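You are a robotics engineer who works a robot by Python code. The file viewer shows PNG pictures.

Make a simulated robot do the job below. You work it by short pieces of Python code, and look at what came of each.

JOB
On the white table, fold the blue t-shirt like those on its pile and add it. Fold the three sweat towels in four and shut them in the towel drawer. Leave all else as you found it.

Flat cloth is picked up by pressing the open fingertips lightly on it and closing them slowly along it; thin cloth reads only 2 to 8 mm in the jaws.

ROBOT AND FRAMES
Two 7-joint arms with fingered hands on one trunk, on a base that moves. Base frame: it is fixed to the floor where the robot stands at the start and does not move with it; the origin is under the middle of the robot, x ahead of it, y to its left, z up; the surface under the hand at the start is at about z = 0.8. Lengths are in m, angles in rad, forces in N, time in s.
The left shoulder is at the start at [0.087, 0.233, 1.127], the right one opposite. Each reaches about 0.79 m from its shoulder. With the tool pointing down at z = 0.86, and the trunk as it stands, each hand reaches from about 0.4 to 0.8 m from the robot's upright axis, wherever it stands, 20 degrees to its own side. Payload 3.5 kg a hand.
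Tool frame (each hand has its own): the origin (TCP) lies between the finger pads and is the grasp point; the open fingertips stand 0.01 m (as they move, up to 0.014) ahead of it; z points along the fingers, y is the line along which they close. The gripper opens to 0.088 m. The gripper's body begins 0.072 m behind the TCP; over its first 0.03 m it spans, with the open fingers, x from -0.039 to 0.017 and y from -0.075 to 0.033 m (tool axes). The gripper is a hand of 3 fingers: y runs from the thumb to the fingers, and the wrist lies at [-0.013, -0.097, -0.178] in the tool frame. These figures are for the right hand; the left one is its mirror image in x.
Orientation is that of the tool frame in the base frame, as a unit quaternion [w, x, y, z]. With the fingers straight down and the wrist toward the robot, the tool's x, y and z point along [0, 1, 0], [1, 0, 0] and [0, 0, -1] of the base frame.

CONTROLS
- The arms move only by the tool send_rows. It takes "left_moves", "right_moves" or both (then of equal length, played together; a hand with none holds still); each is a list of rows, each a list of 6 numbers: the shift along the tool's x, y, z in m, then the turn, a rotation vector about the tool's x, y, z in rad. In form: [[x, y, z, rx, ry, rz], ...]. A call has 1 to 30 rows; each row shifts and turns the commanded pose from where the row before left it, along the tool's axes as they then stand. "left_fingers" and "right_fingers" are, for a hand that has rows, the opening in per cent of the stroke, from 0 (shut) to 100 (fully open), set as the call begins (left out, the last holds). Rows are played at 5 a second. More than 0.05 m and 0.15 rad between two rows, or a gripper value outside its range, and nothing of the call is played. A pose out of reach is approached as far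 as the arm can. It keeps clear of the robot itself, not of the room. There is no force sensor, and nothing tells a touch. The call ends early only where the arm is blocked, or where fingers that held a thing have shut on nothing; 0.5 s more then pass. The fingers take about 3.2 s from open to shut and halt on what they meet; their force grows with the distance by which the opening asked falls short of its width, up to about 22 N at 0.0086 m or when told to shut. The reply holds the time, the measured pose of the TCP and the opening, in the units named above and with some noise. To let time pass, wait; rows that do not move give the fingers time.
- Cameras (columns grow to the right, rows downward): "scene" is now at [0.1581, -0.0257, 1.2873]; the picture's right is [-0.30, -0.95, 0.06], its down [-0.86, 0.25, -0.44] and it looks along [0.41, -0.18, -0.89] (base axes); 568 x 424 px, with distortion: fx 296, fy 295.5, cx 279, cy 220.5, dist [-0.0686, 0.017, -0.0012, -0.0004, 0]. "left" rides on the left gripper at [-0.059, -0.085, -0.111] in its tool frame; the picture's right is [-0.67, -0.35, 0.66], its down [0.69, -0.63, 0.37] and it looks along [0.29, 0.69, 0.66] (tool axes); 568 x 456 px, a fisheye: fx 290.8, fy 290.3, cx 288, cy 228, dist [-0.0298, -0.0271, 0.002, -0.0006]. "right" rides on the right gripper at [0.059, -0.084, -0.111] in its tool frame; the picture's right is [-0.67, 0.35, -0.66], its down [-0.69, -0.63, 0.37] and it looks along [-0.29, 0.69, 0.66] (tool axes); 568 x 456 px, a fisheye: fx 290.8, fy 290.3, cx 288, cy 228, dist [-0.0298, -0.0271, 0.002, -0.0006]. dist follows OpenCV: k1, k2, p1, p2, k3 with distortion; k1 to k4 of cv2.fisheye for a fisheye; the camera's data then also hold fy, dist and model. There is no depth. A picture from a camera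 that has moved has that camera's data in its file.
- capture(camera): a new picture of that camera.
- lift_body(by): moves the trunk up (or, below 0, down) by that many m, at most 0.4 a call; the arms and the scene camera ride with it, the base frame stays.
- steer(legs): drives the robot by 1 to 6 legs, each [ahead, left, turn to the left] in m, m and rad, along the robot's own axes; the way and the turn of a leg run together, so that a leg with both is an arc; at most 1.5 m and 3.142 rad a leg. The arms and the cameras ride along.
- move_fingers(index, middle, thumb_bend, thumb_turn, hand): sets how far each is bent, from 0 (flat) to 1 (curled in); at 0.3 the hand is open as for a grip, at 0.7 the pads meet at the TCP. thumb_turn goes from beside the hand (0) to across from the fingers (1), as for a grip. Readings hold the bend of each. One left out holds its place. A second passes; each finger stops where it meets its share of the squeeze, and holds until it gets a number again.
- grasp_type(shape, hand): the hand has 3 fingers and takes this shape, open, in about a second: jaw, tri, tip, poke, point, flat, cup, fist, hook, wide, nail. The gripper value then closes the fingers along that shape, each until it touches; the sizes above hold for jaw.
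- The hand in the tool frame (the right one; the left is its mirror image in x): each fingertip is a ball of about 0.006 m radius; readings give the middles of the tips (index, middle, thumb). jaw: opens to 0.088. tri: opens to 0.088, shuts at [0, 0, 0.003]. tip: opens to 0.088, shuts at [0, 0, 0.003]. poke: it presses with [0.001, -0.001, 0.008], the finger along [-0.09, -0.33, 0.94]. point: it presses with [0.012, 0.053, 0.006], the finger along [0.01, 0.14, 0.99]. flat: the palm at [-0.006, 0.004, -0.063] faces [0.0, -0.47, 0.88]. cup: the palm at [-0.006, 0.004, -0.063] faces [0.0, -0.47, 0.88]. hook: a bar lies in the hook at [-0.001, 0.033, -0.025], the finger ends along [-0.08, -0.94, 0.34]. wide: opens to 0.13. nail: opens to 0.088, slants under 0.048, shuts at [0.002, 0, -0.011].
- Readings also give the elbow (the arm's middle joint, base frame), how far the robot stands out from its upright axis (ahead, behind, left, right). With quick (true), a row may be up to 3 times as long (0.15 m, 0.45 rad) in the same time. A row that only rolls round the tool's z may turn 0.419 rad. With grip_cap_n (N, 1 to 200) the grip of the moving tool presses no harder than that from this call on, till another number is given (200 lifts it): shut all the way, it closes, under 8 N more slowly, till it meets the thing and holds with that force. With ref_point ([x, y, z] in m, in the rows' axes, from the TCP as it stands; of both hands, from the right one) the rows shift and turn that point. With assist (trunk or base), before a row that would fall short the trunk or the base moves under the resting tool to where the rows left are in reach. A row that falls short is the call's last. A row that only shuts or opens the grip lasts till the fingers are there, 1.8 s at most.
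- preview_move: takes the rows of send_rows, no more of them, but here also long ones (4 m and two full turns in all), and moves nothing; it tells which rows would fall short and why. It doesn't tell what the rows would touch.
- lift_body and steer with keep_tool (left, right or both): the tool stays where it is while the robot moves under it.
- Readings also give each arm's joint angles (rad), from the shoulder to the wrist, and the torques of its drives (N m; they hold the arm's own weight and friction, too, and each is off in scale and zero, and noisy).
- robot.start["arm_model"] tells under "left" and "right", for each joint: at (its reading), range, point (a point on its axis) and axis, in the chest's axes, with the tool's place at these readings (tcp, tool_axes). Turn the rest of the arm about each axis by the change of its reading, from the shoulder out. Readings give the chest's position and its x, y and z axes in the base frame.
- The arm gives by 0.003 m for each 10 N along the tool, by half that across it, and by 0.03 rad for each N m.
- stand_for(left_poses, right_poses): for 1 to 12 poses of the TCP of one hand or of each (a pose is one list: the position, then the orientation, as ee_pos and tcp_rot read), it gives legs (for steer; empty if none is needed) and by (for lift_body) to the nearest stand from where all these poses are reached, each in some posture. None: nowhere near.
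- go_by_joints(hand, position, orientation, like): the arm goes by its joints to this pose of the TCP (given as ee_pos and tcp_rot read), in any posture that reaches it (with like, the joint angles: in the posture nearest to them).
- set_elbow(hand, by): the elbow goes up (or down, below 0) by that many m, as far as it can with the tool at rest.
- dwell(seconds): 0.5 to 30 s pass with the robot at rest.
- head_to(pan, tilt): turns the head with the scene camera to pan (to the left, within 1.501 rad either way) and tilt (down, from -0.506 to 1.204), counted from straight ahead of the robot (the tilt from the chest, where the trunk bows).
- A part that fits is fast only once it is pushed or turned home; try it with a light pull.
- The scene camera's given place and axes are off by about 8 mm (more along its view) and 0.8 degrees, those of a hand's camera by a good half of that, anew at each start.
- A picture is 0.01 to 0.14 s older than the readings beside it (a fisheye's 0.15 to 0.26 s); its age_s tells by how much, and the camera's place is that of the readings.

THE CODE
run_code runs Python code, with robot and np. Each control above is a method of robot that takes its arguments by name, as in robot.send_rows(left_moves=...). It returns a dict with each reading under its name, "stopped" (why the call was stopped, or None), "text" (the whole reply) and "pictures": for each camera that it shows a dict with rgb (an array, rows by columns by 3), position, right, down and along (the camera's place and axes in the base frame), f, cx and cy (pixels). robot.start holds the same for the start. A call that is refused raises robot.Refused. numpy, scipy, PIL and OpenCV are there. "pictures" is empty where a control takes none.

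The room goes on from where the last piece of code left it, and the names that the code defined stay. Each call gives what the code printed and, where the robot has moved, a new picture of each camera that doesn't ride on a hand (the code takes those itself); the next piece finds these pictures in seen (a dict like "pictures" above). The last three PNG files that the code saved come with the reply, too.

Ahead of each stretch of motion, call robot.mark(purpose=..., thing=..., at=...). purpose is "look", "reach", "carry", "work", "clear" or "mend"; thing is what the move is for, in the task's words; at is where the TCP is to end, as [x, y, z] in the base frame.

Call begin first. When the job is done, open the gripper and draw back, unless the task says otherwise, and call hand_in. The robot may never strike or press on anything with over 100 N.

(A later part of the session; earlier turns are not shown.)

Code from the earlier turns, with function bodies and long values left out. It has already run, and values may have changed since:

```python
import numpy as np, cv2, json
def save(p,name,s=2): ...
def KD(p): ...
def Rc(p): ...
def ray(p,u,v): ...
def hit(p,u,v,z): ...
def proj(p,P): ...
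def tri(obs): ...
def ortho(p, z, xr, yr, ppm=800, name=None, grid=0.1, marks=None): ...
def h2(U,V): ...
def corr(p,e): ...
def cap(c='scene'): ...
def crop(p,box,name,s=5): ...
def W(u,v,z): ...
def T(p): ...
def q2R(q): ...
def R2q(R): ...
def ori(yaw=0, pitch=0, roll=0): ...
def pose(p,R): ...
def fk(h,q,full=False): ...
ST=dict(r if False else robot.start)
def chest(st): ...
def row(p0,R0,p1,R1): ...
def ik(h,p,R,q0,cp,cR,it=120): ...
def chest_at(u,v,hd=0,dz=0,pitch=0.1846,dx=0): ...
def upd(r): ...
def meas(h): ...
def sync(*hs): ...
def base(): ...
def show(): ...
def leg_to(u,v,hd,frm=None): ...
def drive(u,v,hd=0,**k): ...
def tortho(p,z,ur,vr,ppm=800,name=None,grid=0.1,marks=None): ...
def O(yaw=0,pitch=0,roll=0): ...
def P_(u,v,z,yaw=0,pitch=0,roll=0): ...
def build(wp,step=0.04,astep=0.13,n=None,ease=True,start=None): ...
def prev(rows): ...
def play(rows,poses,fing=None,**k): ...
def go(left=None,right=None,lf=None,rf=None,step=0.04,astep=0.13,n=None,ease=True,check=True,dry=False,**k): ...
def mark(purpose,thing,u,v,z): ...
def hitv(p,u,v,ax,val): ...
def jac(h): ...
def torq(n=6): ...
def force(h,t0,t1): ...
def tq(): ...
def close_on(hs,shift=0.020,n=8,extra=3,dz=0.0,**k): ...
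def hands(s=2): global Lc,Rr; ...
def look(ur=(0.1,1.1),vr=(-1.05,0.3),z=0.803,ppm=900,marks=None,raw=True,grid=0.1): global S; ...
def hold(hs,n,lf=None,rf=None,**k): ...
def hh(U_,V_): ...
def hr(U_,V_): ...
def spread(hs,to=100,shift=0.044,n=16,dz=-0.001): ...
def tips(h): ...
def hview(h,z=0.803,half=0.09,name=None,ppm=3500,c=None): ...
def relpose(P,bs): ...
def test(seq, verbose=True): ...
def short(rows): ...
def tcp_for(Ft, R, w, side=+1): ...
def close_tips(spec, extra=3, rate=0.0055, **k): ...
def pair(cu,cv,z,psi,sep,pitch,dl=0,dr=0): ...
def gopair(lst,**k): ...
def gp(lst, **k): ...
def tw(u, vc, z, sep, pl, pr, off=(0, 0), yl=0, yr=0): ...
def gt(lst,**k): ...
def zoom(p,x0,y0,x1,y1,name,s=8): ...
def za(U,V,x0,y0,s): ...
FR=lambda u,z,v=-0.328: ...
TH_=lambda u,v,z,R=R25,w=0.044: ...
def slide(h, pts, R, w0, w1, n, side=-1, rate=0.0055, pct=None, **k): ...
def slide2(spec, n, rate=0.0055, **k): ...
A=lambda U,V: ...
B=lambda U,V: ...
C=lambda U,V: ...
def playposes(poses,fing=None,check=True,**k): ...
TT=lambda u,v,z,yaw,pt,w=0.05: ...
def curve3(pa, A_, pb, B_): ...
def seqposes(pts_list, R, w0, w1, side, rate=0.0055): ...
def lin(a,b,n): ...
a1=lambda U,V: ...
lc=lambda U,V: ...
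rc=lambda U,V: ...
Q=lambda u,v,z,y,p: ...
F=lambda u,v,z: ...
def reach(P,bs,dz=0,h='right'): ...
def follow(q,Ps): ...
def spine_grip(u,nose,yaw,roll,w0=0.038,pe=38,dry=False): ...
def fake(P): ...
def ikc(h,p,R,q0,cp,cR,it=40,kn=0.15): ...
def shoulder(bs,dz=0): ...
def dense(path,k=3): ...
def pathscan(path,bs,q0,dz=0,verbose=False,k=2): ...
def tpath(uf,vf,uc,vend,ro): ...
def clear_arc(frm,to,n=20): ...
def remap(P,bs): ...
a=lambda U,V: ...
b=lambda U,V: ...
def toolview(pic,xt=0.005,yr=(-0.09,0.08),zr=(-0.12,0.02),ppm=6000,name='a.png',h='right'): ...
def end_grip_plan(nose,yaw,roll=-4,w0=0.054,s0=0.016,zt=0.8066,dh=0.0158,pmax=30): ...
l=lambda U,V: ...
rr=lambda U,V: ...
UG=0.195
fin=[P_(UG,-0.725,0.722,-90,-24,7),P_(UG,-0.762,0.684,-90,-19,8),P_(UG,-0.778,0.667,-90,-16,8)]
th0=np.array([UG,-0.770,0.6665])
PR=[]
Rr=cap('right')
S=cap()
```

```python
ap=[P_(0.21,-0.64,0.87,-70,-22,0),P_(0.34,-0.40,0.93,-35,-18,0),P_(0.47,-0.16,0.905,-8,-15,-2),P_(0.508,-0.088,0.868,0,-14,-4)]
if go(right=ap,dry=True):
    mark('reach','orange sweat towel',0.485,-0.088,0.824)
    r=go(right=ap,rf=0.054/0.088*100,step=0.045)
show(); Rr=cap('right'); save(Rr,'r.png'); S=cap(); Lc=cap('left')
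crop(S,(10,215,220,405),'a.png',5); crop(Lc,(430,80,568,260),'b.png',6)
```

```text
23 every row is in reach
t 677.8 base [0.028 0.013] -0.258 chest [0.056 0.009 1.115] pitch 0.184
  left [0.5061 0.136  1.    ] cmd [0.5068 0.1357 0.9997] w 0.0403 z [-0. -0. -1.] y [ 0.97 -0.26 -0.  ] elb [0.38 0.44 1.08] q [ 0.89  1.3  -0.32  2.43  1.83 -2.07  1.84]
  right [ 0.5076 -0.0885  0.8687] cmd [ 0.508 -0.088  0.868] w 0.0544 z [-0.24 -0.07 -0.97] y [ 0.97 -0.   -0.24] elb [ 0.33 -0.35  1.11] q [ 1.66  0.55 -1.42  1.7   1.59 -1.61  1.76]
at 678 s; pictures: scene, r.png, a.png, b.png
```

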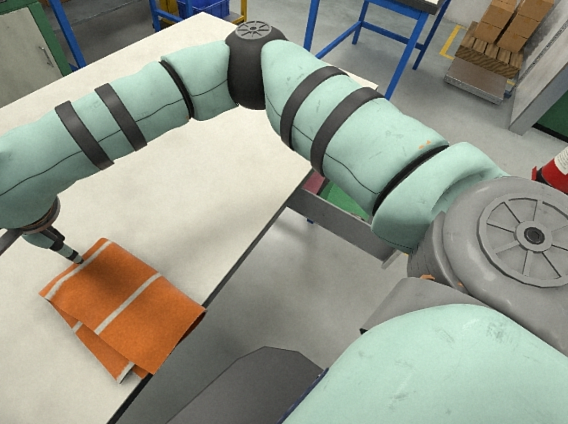

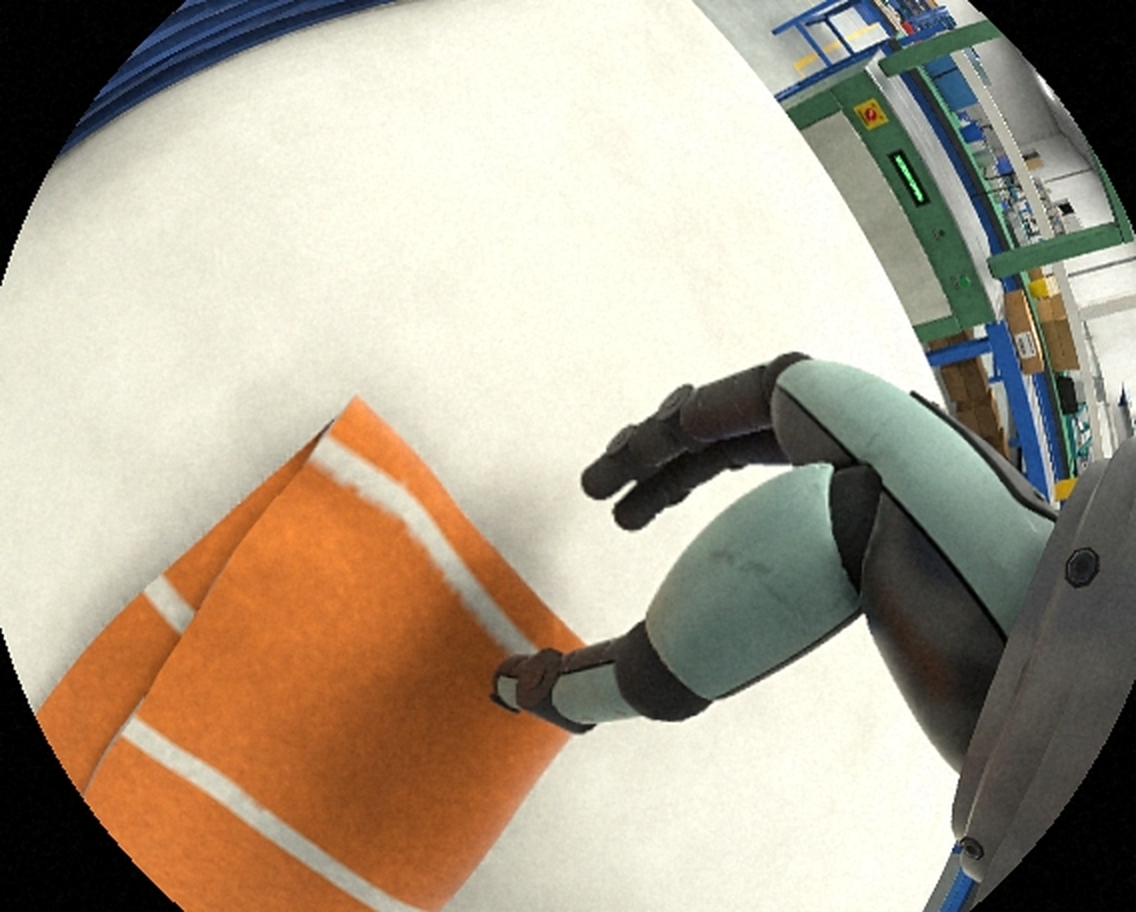

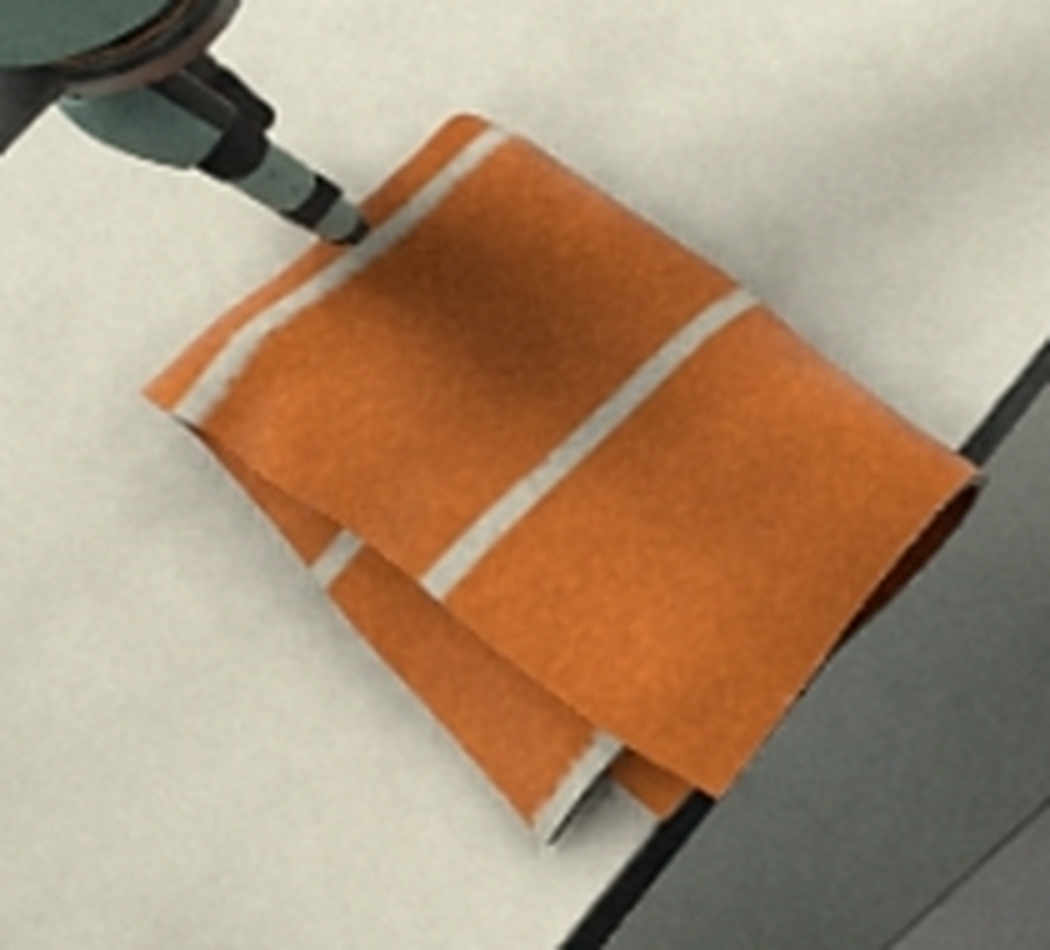

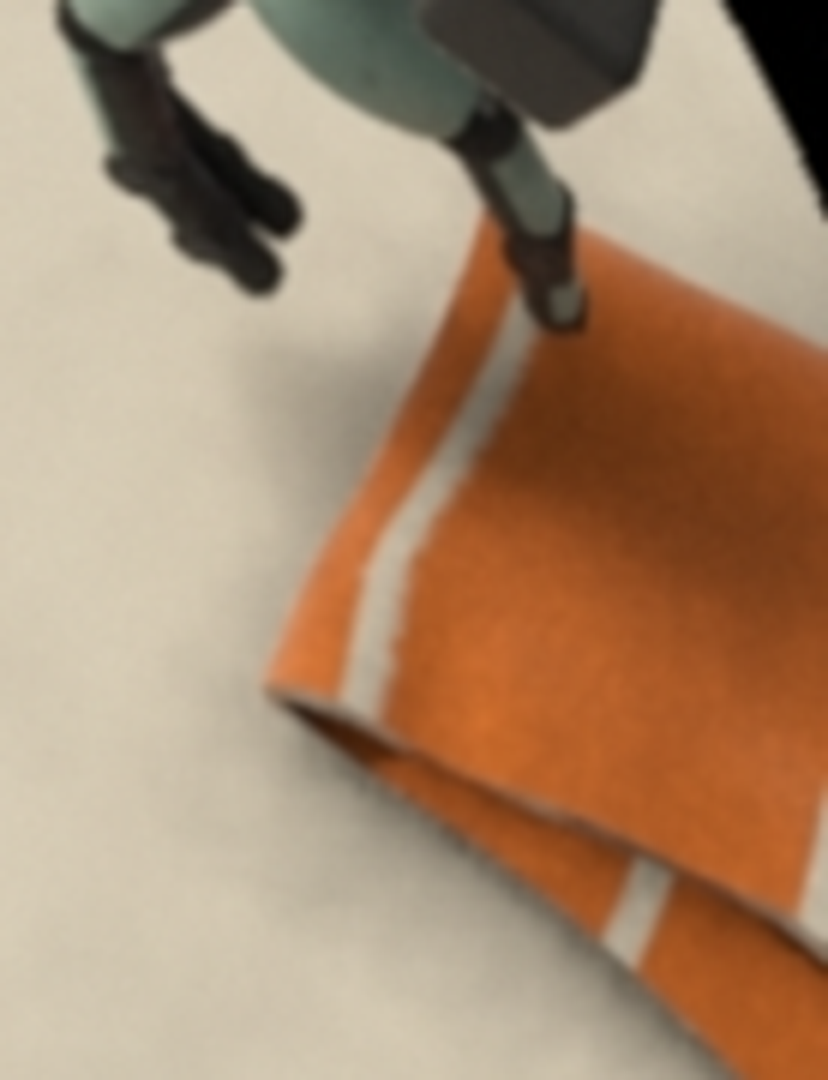

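```python
a=lambda U,V:(S,*za(U,V,10,215,5)); l=lambda U,V:(Lc,*za(U,V,430,80,6)); rr=lambda U,V:(Rr,*h2(U,V))
for nm,obs in dict(corner=[a(141,391),l(266,688),rr(357,396)],stripeL=[a(187,418),l(362,714),rr(322,446)],mid=[a(433,590),rr(130,724)],s2=[a(319,577),l(619,951),rr(153,583)]).items():
    X,e=tri(obs); print(nm,np.round(T(X),4),np.round(e,4))
print(np.round(curve3(Lc,[za(U,V,430,80,6) for U,V in [(300,597),(335,525),(370,462),(405,390),(440,320),(465,262)]],Rr,[h2(*p) for p in [(357,396),(400,442),(440,484),(480,535),(520,578),(560,620),(584,643)]]),4))
for p in [(400,442),(440,484),(480,535),(520,578),(560,620)]: print(p,[np.round(hitv(*rr(*p),2,z)[:2],3) for z in (0.808,0.822,0.83)])
```

```text
corner [ 0.5151 -0.0205  0.823 ] [0.0005 0.0001 0.0006]
stripeL [ 0.4951 -0.0235  0.8248] [0.0008 0.0005 0.001 ]
mid [ 0.3925 -0.0308  0.8258] [0.0006 0.0006]
s2 [ 0.4299 -0.0129  0.8124] [0.0004 0.0002 0.0004]
[[ 0.5443 -0.0757  0.7491  0.0003  1.9899]
 [ 0.5174 -0.0598  0.8193  0.0006  1.9899]
 [ 0.4995 -0.0493  0.865   0.0003  1.9899]
 [ 0.4846 -0.0406  0.9032  0.0003  1.9899]
 [ 0.4731 -0.034   0.9324  0.0001  1.9899]
 [ 0.4656 -0.0296  0.9517  0.0001  1.9899]]
(400, 442) [array([ 0.521, -0.042]), array([ 0.516, -0.041]), array([ 0.513, -0.04 ])]
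(440, 484) [array([ 0.521, -0.062]), array([ 0.516, -0.059]), array([ 0.513, -0.057])]
(480, 535) [array([ 0.518, -0.085]), array([ 0.513, -0.08 ]), array([ 0.51 , -0.078])]
(520, 578) [array([ 0.517, -0.108]), array([ 0.512, -0.101]), array([ 0.509, -0.097])]
(560, 620) [array([ 0.516, -0.132]), array([ 0.511, -0.123]), array([ 0.508, -0.118])]
at 678 s; pictures: none, as the robot has not moved
```

```python
down,PR=end_grip_plan((0.514,-0.086),0,w0=0.056,s0=0.014,zt=0.8058,dh=0.0148)
if go(right=down[1:]+PR[-1:],dry=True):
    t0=tq()
    r=go(right=[down[0],down[1]],rf=0.057/0.088*100,step=0.018)
    print(force('right',t0,tq()).round(1),np.round(tips('right'),4)); Rr=cap('right'); save(Rr,'c.png')
    if tips('right')[0][2]<0.809:
        r=playposes({'right':PR},{'right':0},grip_cap_n=14)
    print(ST['right_gripper_width'],ST['right_fingertips'])
    print(np.round(tips('right'),4)); Rr=cap('right'); save(Rr,'r.png'); S=cap(); Lc=cap('left')
    crop(S,(10,215,220,405),'a.png',5); crop(Lc,(430,80,568,260),'b.png',6)
```

```text
6 every row is in reach
[ 0.5 -0.3  4.1] [[ 0.5277 -0.0827  0.8073]
 [ 0.5273 -0.0968  0.8087]
 [ 0.4604 -0.0862  0.8228]]
0.0 [[0.0024, 0.0023, 0.0027], [-0.0076, 0.0027, 0.0042], [-0.0013, -0.0151, 0.0038]]
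[[ 0.4711 -0.0853  0.8211]
 [ 0.471  -0.0953  0.8202]
 [ 0.4556 -0.089   0.829 ]]
at 683 s; pictures: scene, r.png, a.png, b.png
```

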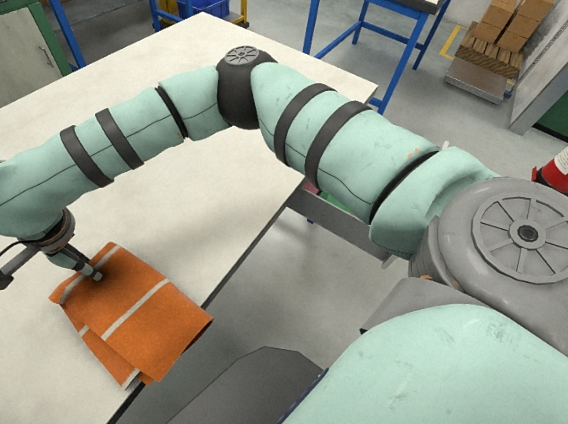

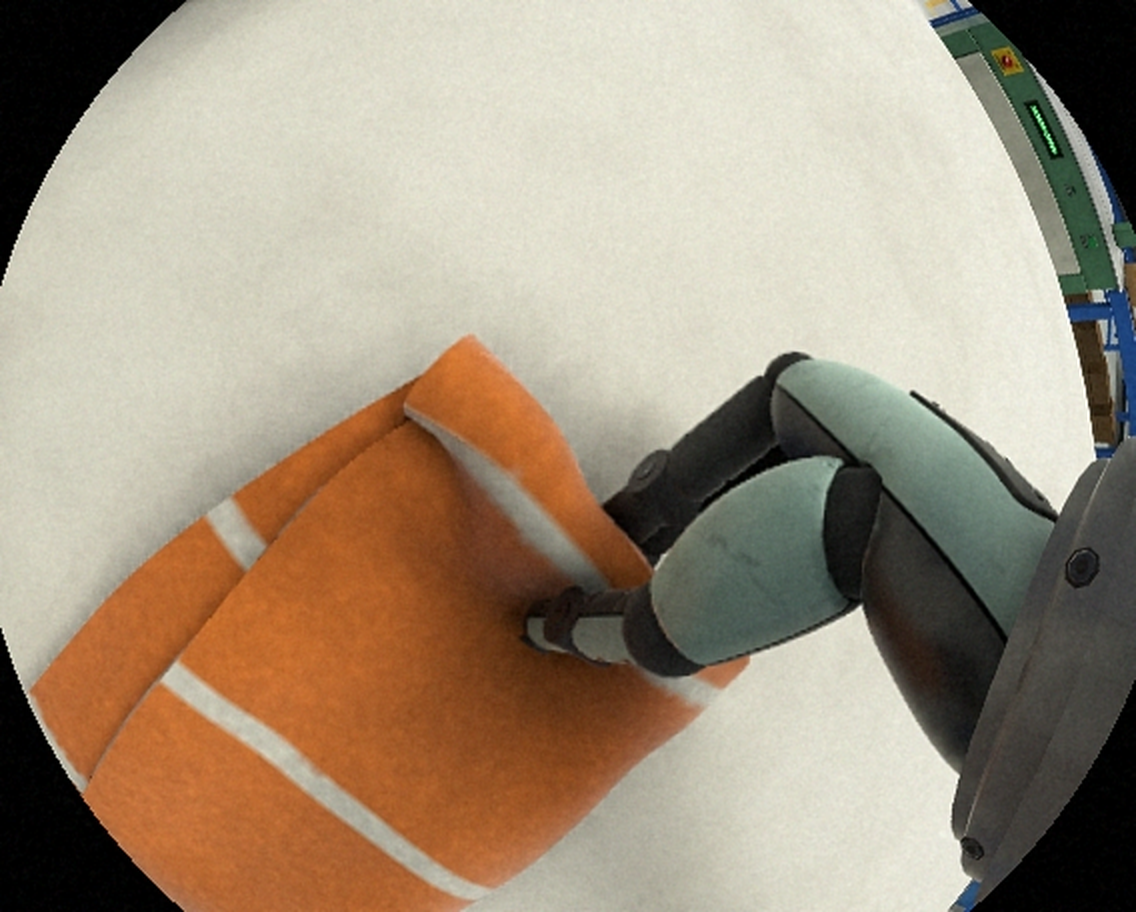

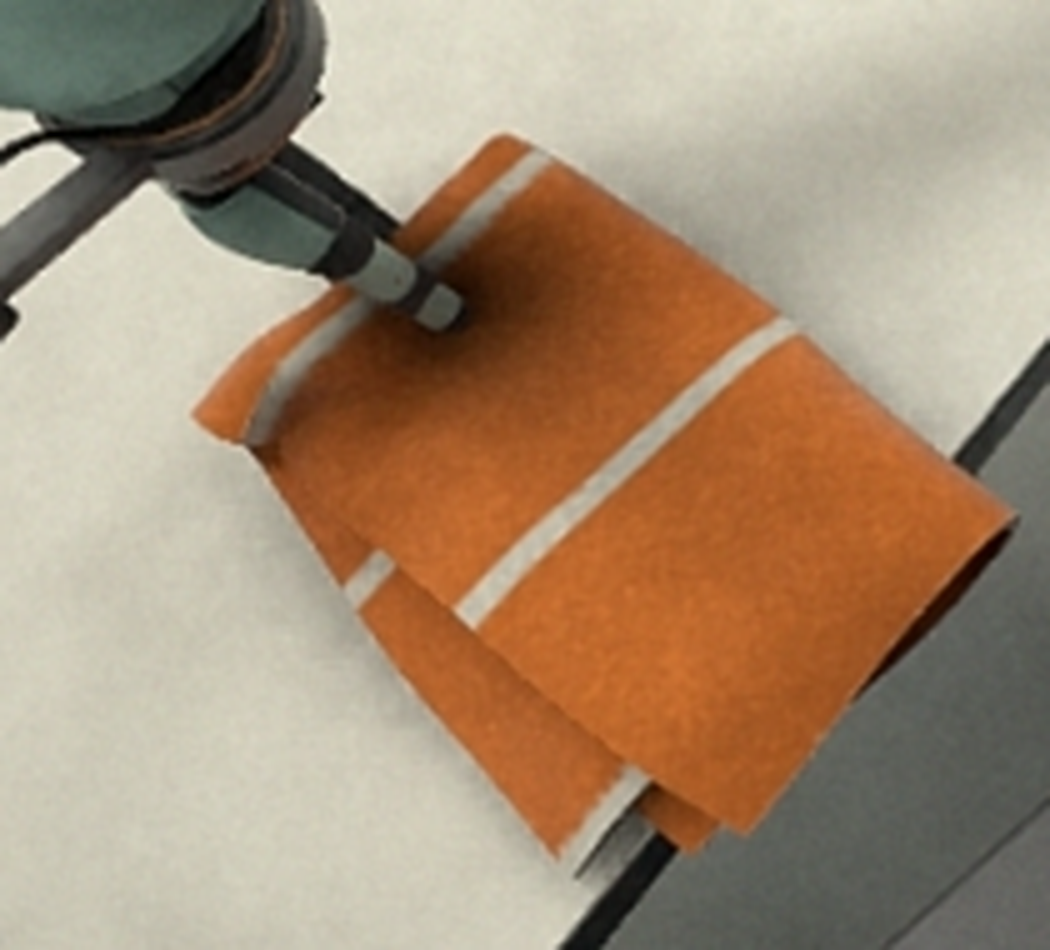

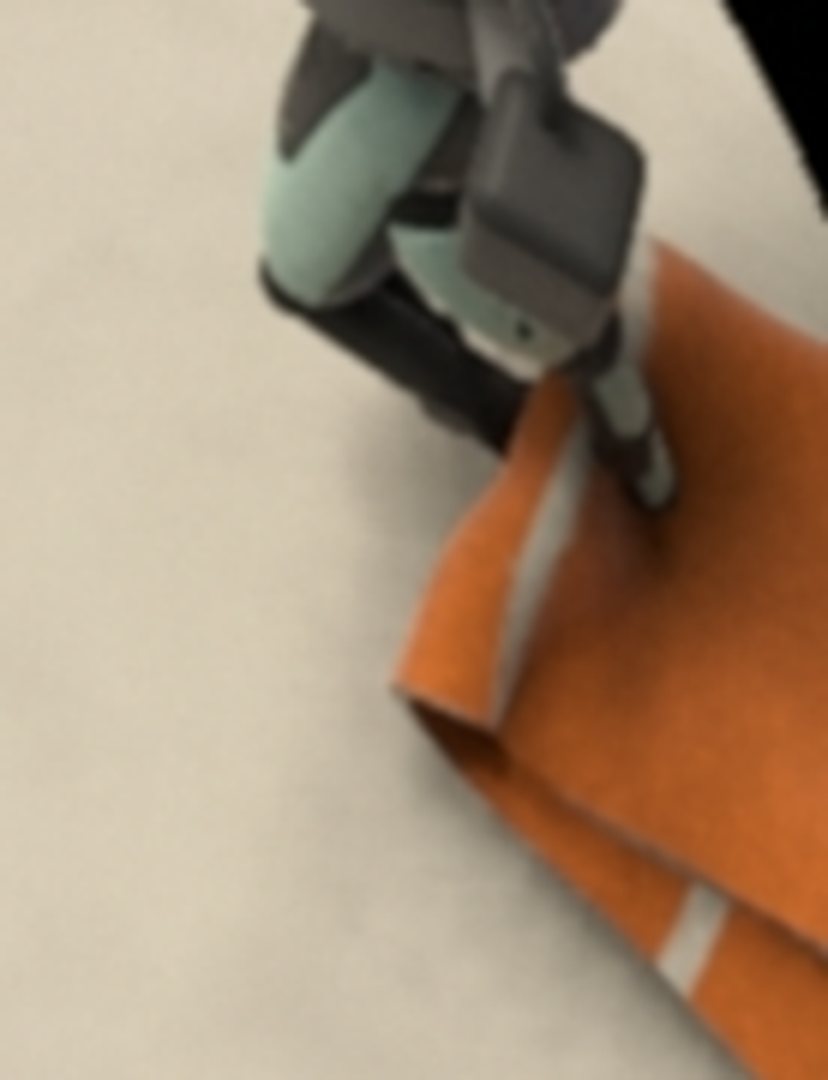

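```python
mark('carry','orange sweat towel',0.2,-0.785,0.695)
r=go(right=[P_(0.478,-0.088,0.865,0,-30,-3),P_(0.468,-0.09,0.92,0,-27,-2)],step=0.018)
print(ST['right_gripper_width'],ST['right_fingertips'])
Rr=cap('right'); save(Rr,'r.png'); S=cap(); Lc=cap('left')
crop(S,(10,215,220,405),'a.png',5); crop(Lc,(400,40,568,260),'b.png',5)
```

```text
0.0 [[0.0024, 0.0023, 0.0027], [-0.0096, 0.0029, 0.004], [-0.0013, -0.0151, 0.0038]]
at 685 s; pictures: scene, r.png, a.png, b.png
```

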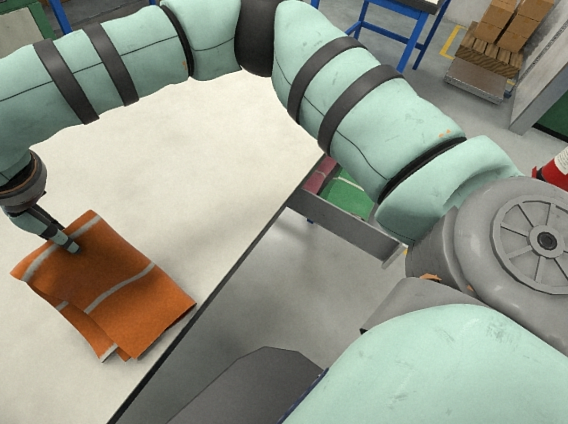

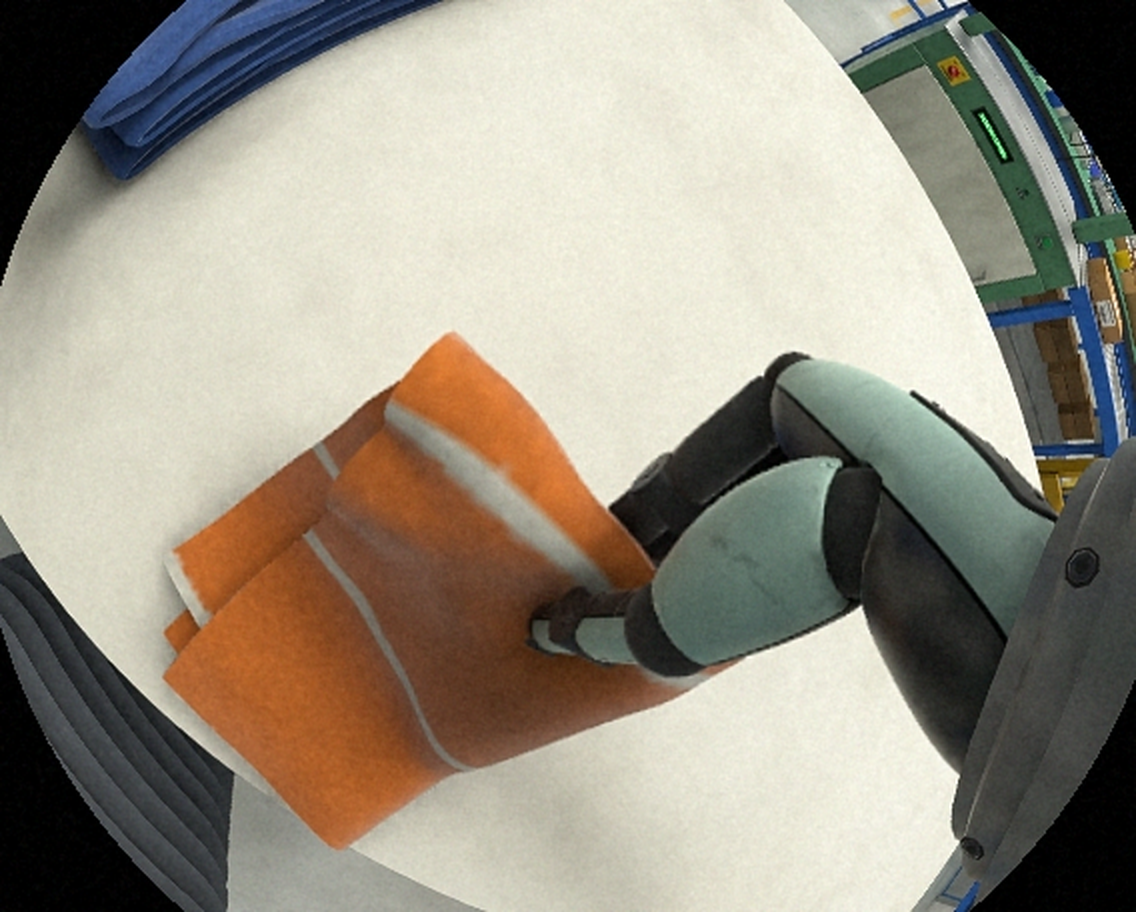

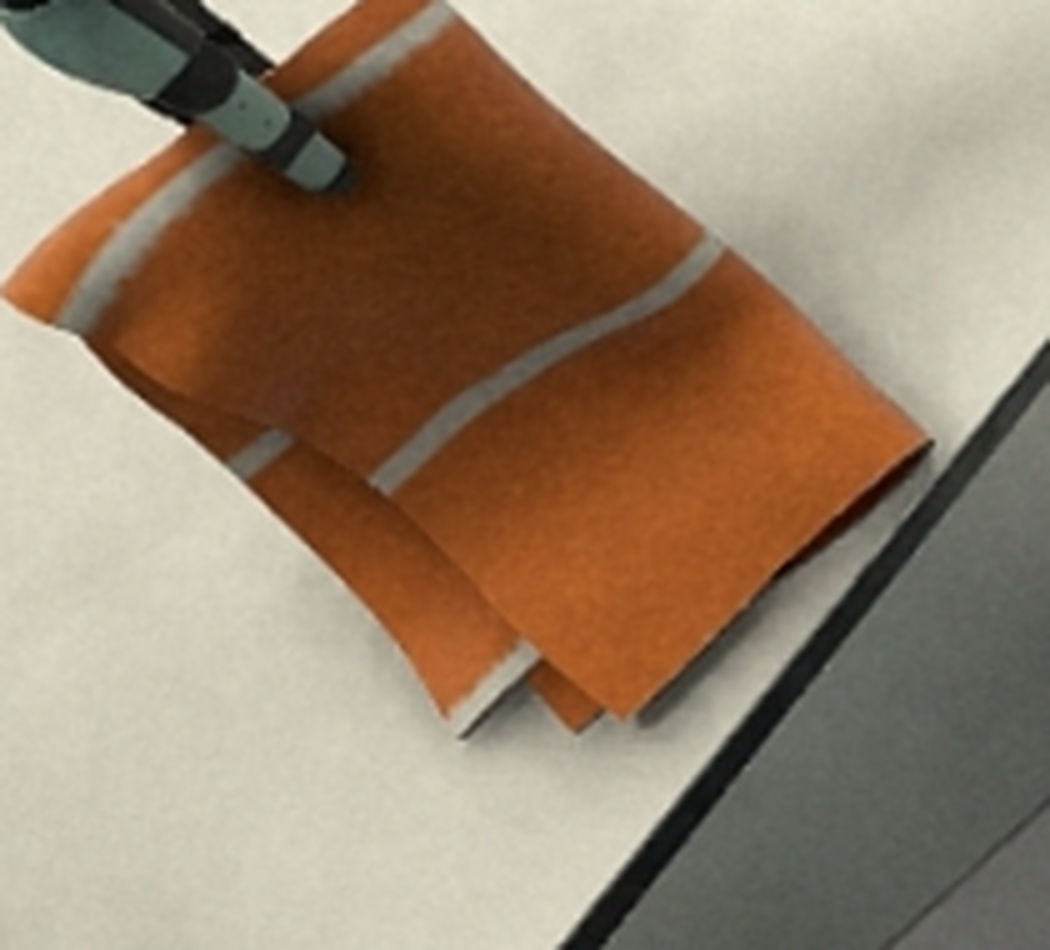

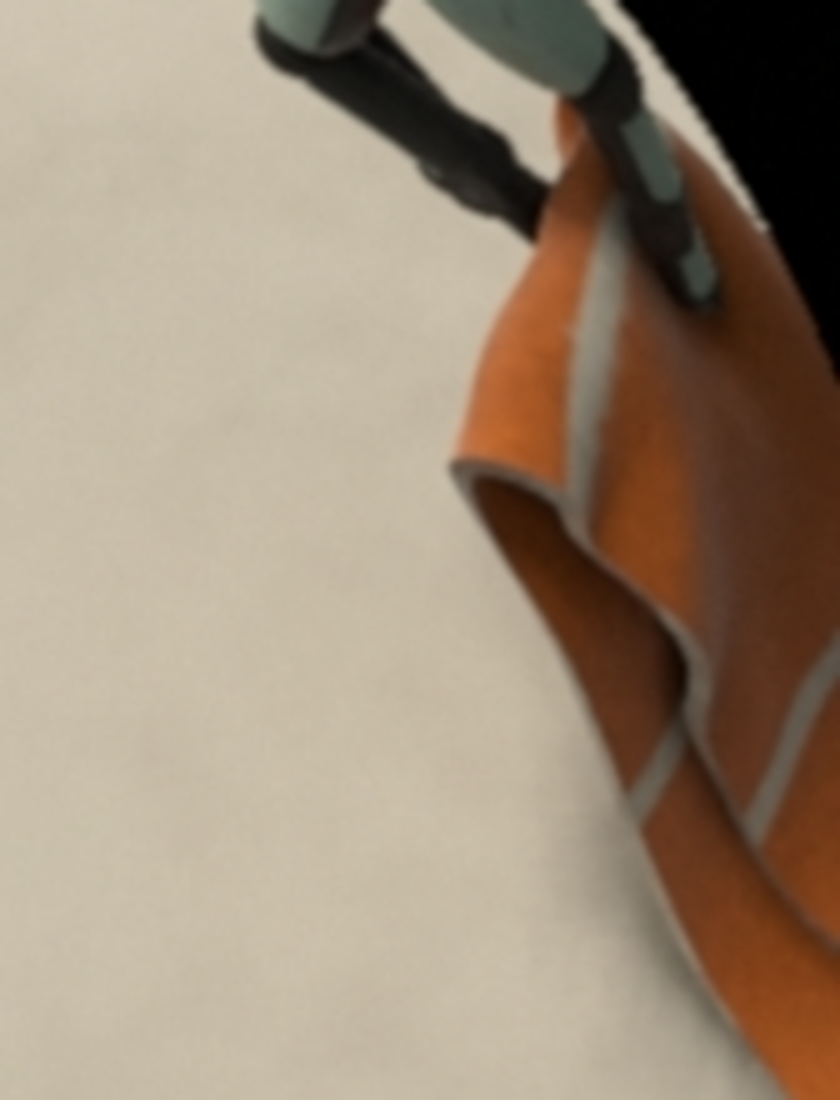

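```python
UO=0.199
up=[P_(0.445,-0.10,0.99,-2,-22),P_(0.41,-0.16,1.035,-12,-20),P_(0.37,-0.29,1.035,-30,-20)]
sw=[P_(0.30,-0.39,1.03,-55,-22),P_(UO+0.012,-0.45,0.985,-82,-27,3),P_(UO,-0.485,0.905,-90,-30,6)]
cb=[P_(UO,-0.555,0.848,-90,-30,6),P_(UO,-0.64,0.79,-90,-29,6)]
fin=[P_(UO,-0.72,0.745,-90,-28,6),P_(UO,-0.754,0.709,-90,-27,6),P_(UO,-0.767,0.692,-90,-26,6)]
if go(right=up+sw+cb+fin,dry=True):
    r=go(right=up,step=0.024)
    print(ST['right_fingertips']); S=cap(); save(S,'c.png')
    r=go(right=sw+cb,step=0.022,astep=0.11)
print(ST['right_gripper_width'],ST['right_fingertips']); show()
Rr=cap('right'); save(Rr,'r.png'); S=cap(); crop(S,(270,90,450,280),'a.png',5)
```

```text
28 every row is in reach
[[0.0024, 0.0023, 0.0027], [-0.0096, 0.0029, 0.004], [-0.003, -0.0133, 0.0035]]
0.0 [[0.004, 0.0011, 0.0026], [-0.0078, 0.004, 0.0035], [-0.0063, -0.0141, 0.0028]]
t 695.4 base [0.028 0.013] -0.258 chest [0.054 0.007 1.115] pitch 0.182
  left [0.5056 0.1342 1.0005] cmd [0.5068 0.1357 0.9997] w 0.0403 z [-0. -0. -1.] y [ 0.97 -0.26 -0.  ] elb [0.38 0.44 1.08] q [ 0.89  1.29 -0.32  2.43  1.83 -2.07  1.83]
  right [ 0.1991 -0.6421  0.7897] cmd [ 0.199 -0.64   0.79 ] w 0.0 z [ 0.11  0.48 -0.87] y [ 0.   -0.87 -0.48] elb [-0.   -0.52  1.19] q [ 1.59  1.92 -2.26  1.64  1.98 -0.71  1.45]
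at 696 s; pictures: scene, c.png, r.png, a.png
```

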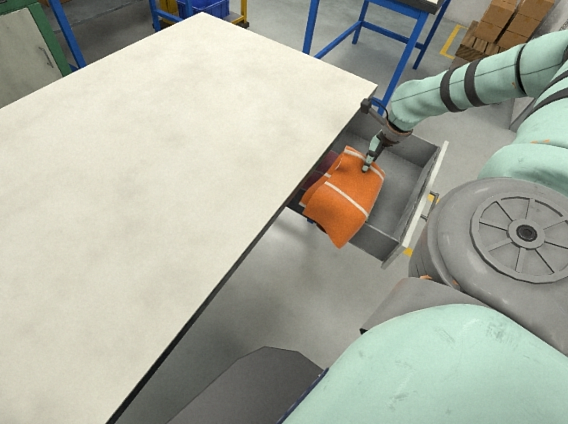

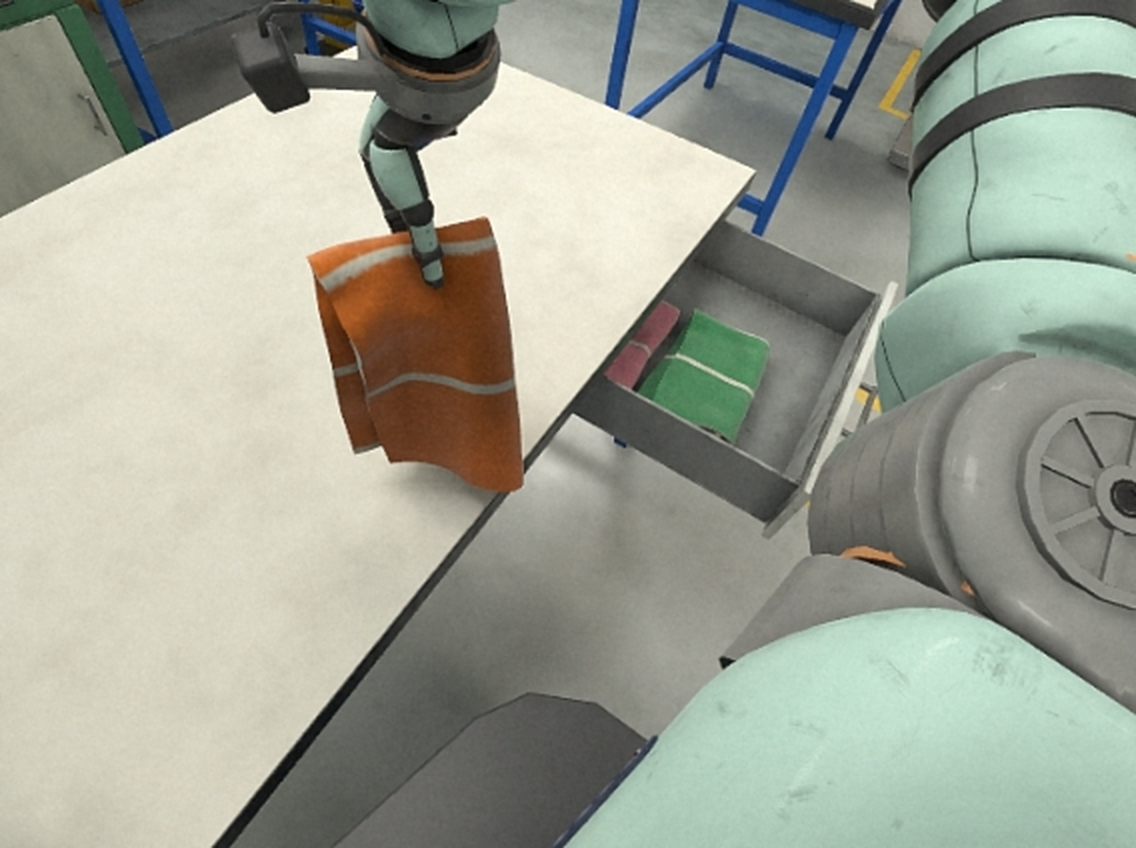

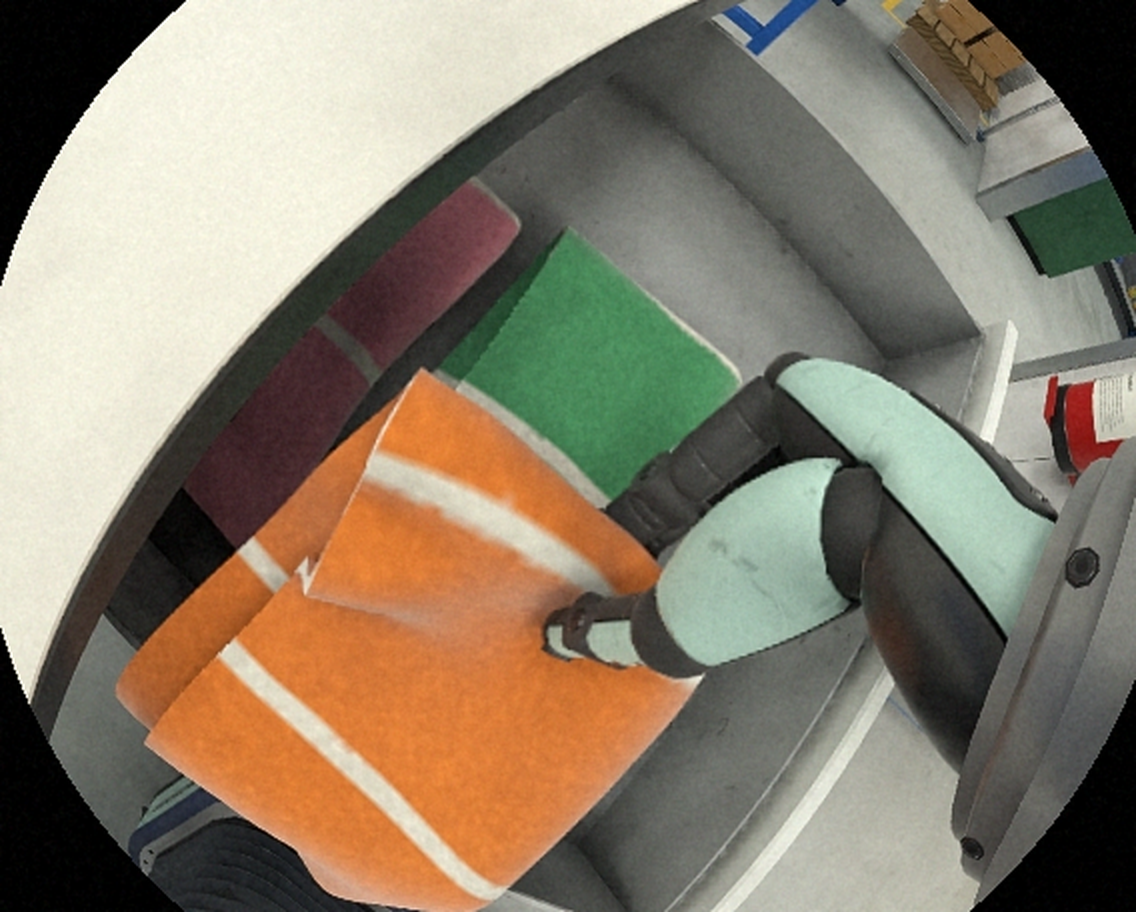

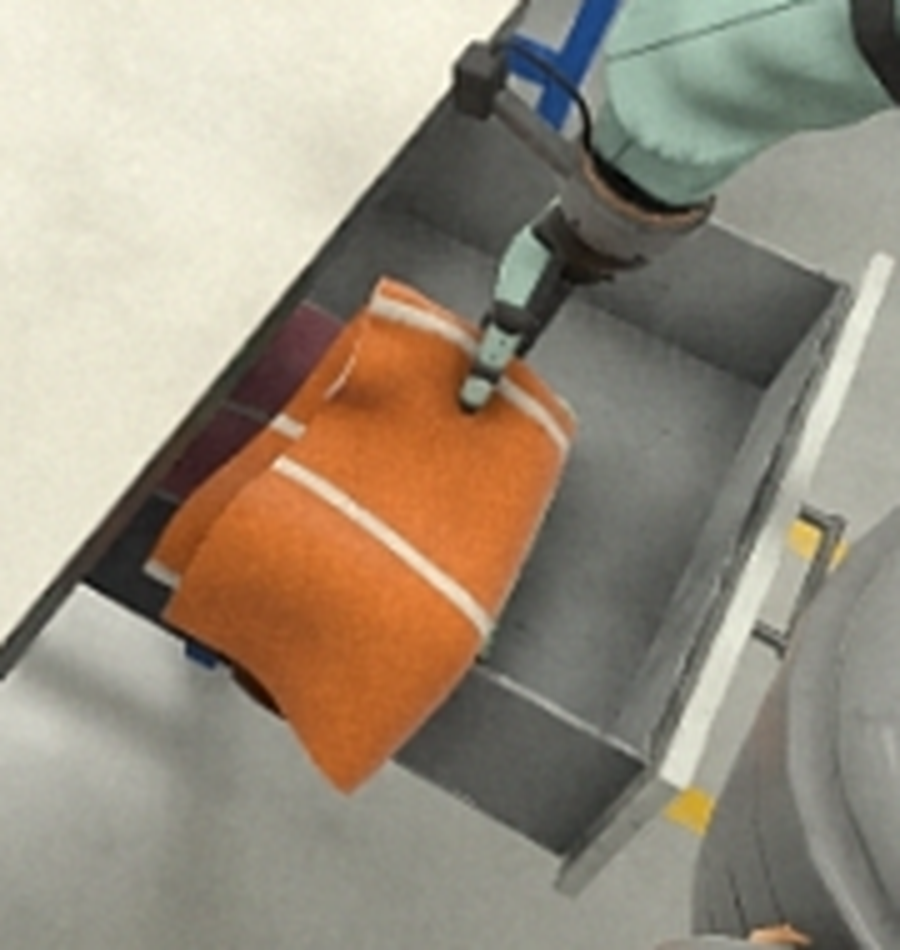

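```python
if go(right=fin,dry=True):
    r=go(right=fin,step=0.018)
    print(ST['right_gripper_width'],ST['right_fingertips']); show()
    Rr=cap('right'); save(Rr,'r.png'); S=cap(); crop(S,(285,100,445,260),'a.png',6)
    tortho(S,0.685,(0.0,0.40),(-0.98,-0.48),2000,'o.png',0.05,None)
```

```text
7 every row is in reach
0.0 [[0.004, 0.0011, 0.0026], [-0.0076, 0.0046, 0.0048], [-0.0063, -0.0141, 0.0028]]
t 698.9 base [0.028 0.013] -0.258 chest [0.054 0.007 1.115] pitch 0.183
  left [0.5055 0.1342 1.0005] cmd [0.5068 0.1357 0.9997] w 0.0403 z [-0. -0. -1.] y [ 0.97 -0.26 -0.  ] elb [0.38 0.44 1.08] q [ 0.89  1.3  -0.32  2.43  1.83 -2.07  1.83]
  right [ 0.1993 -0.7689  0.6922] cmd [ 0.199 -0.767  0.692] w 0.0 z [ 0.1   0.44 -0.89] y [-0.   -0.9  -0.44] elb [ 0.08 -0.53  1.04] q [ 0.78  1.35 -1.6   0.59  2.67 -0.85  0.72]
at 699 s; pictures: scene, r.png, a.png, o.png
```

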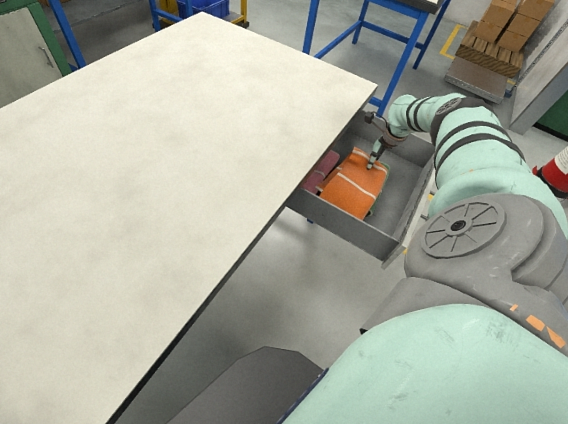

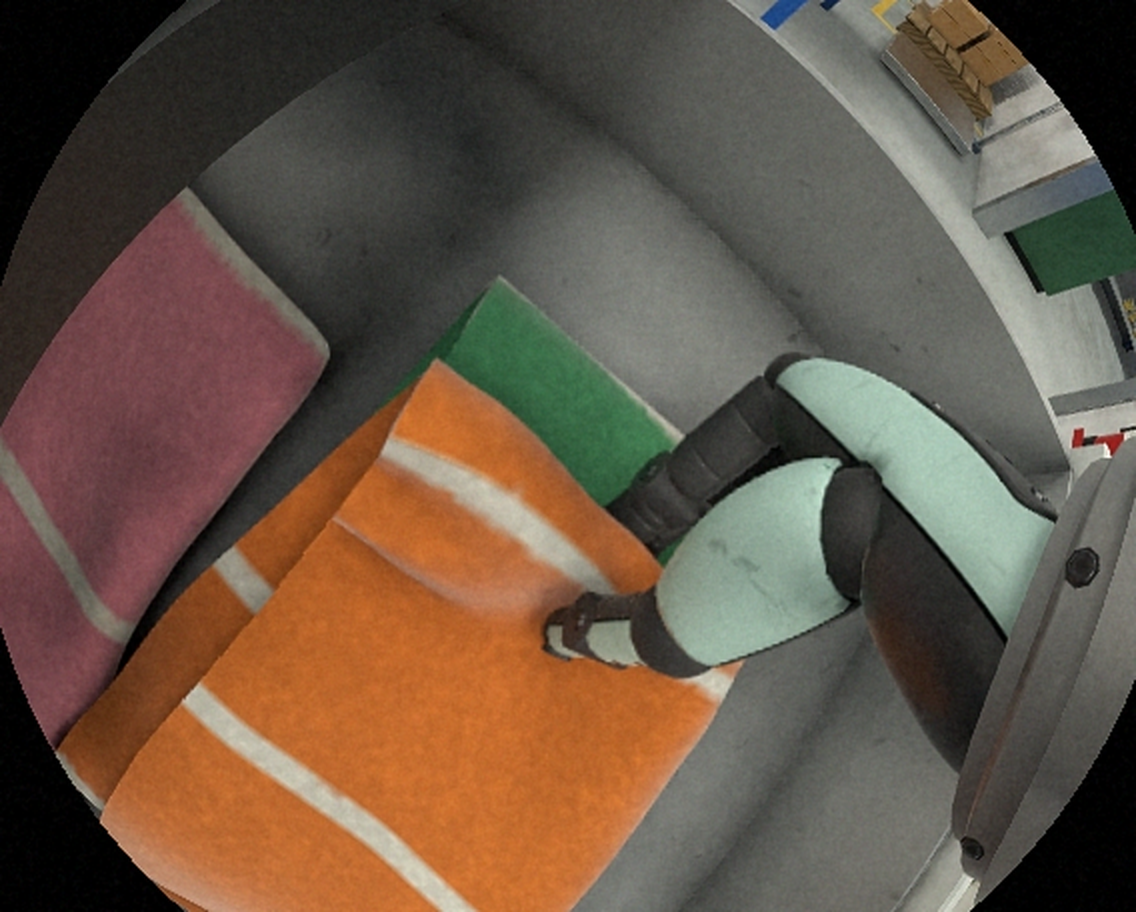

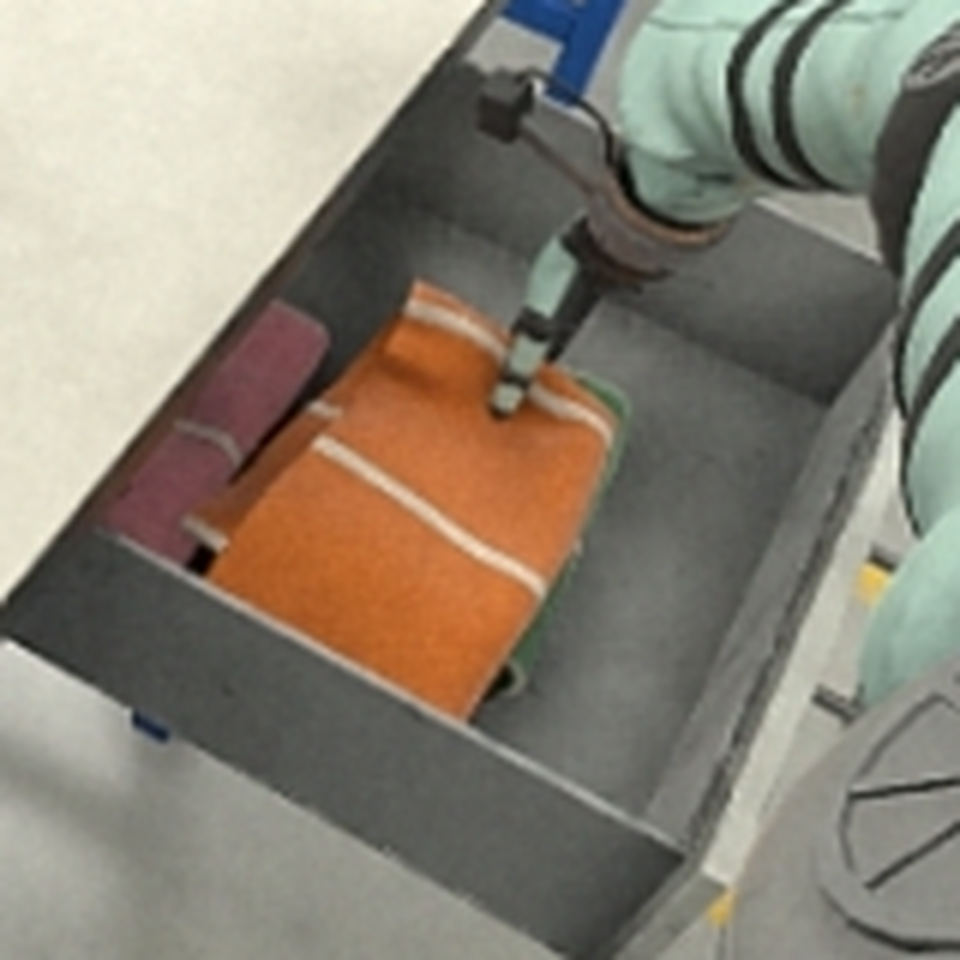

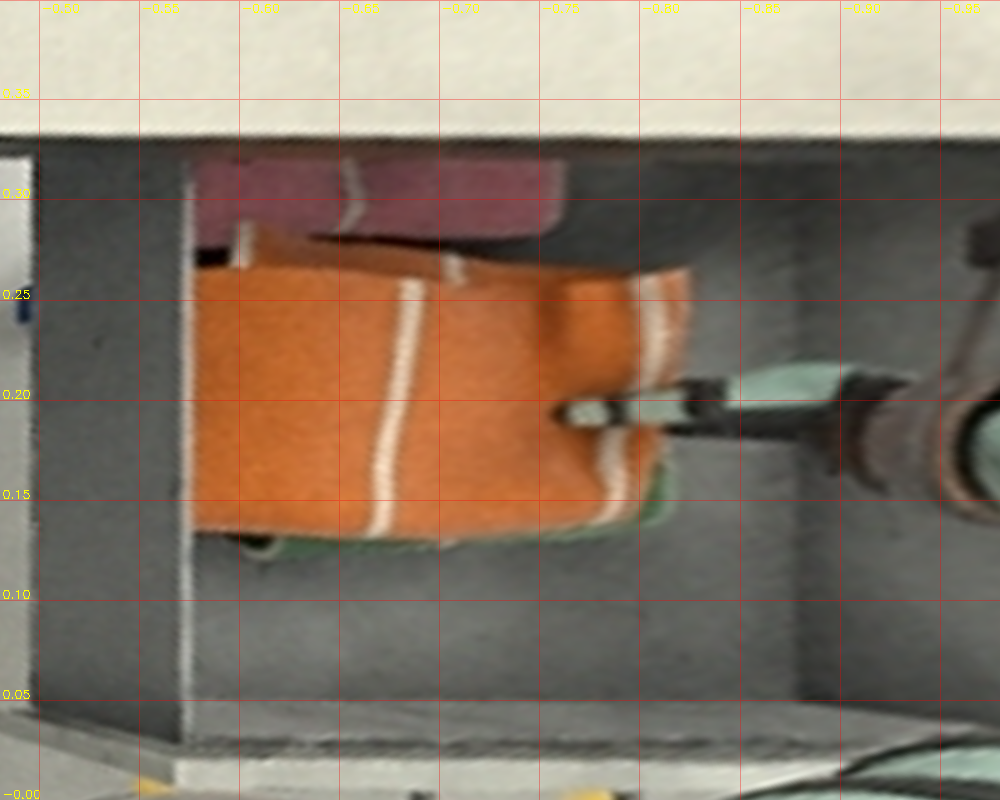

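```python
hop=[P_(UO,-0.765,0.728,-90,-24,6),P_(UO-0.001,-0.778,0.755,-90,-22,6),P_(UO-0.002,-0.795,0.742,-90,-19,7),P_(UO-0.002,-0.805,0.712,-90,-15,7),P_(UO-0.002,-0.808,0.692,-90,-13,7)]
if go(right=hop+[P_(UO,-0.835,0.70,-90,-4,7)],dry=True):
    mark('carry','orange sweat towel',UO,-0.808,0.692)
    r=go(right=hop,step=0.016)
    print(ST['right_gripper_width'],ST['right_fingertips']); show()
    Rr=cap('right'); save(Rr,'r.png'); S=cap(); crop(S,(285,100,445,260),'a.png',6)
    tortho(S,0.68,(0.0,0.40),(-0.98,-0.48),2000,'o.png',0.05,None)
```

```text
7 every row is in reach
0.0 [[0.0031, 0.002, 0.0032], [-0.0077, 0.0049, 0.0051], [-0.0062, -0.014, 0.0027]]
t 701.4 base [0.028 0.013] -0.258 chest [0.054 0.007 1.116] pitch 0.182
  left [0.5055 0.1342 1.0005] cmd [0.5068 0.1357 0.9997] w 0.0403 z [-0. -0. -1.] y [ 0.97 -0.26 -0.  ] elb [0.38 0.44 1.08] q [ 0.89  1.29 -0.32  2.43  1.82 -2.07  1.83]
  right [ 0.1972 -0.8101  0.6929] cmd [ 0.197 -0.808  0.692] w 0.0 z [ 0.12  0.22 -0.97] y [ 0.   -0.97 -0.22] elb [ 0.07 -0.53  1.04] q [ 0.73  1.35 -1.53  0.61  2.39 -0.59  0.79]
at 702 s; pictures: scene, r.png, a.png, o.png
```

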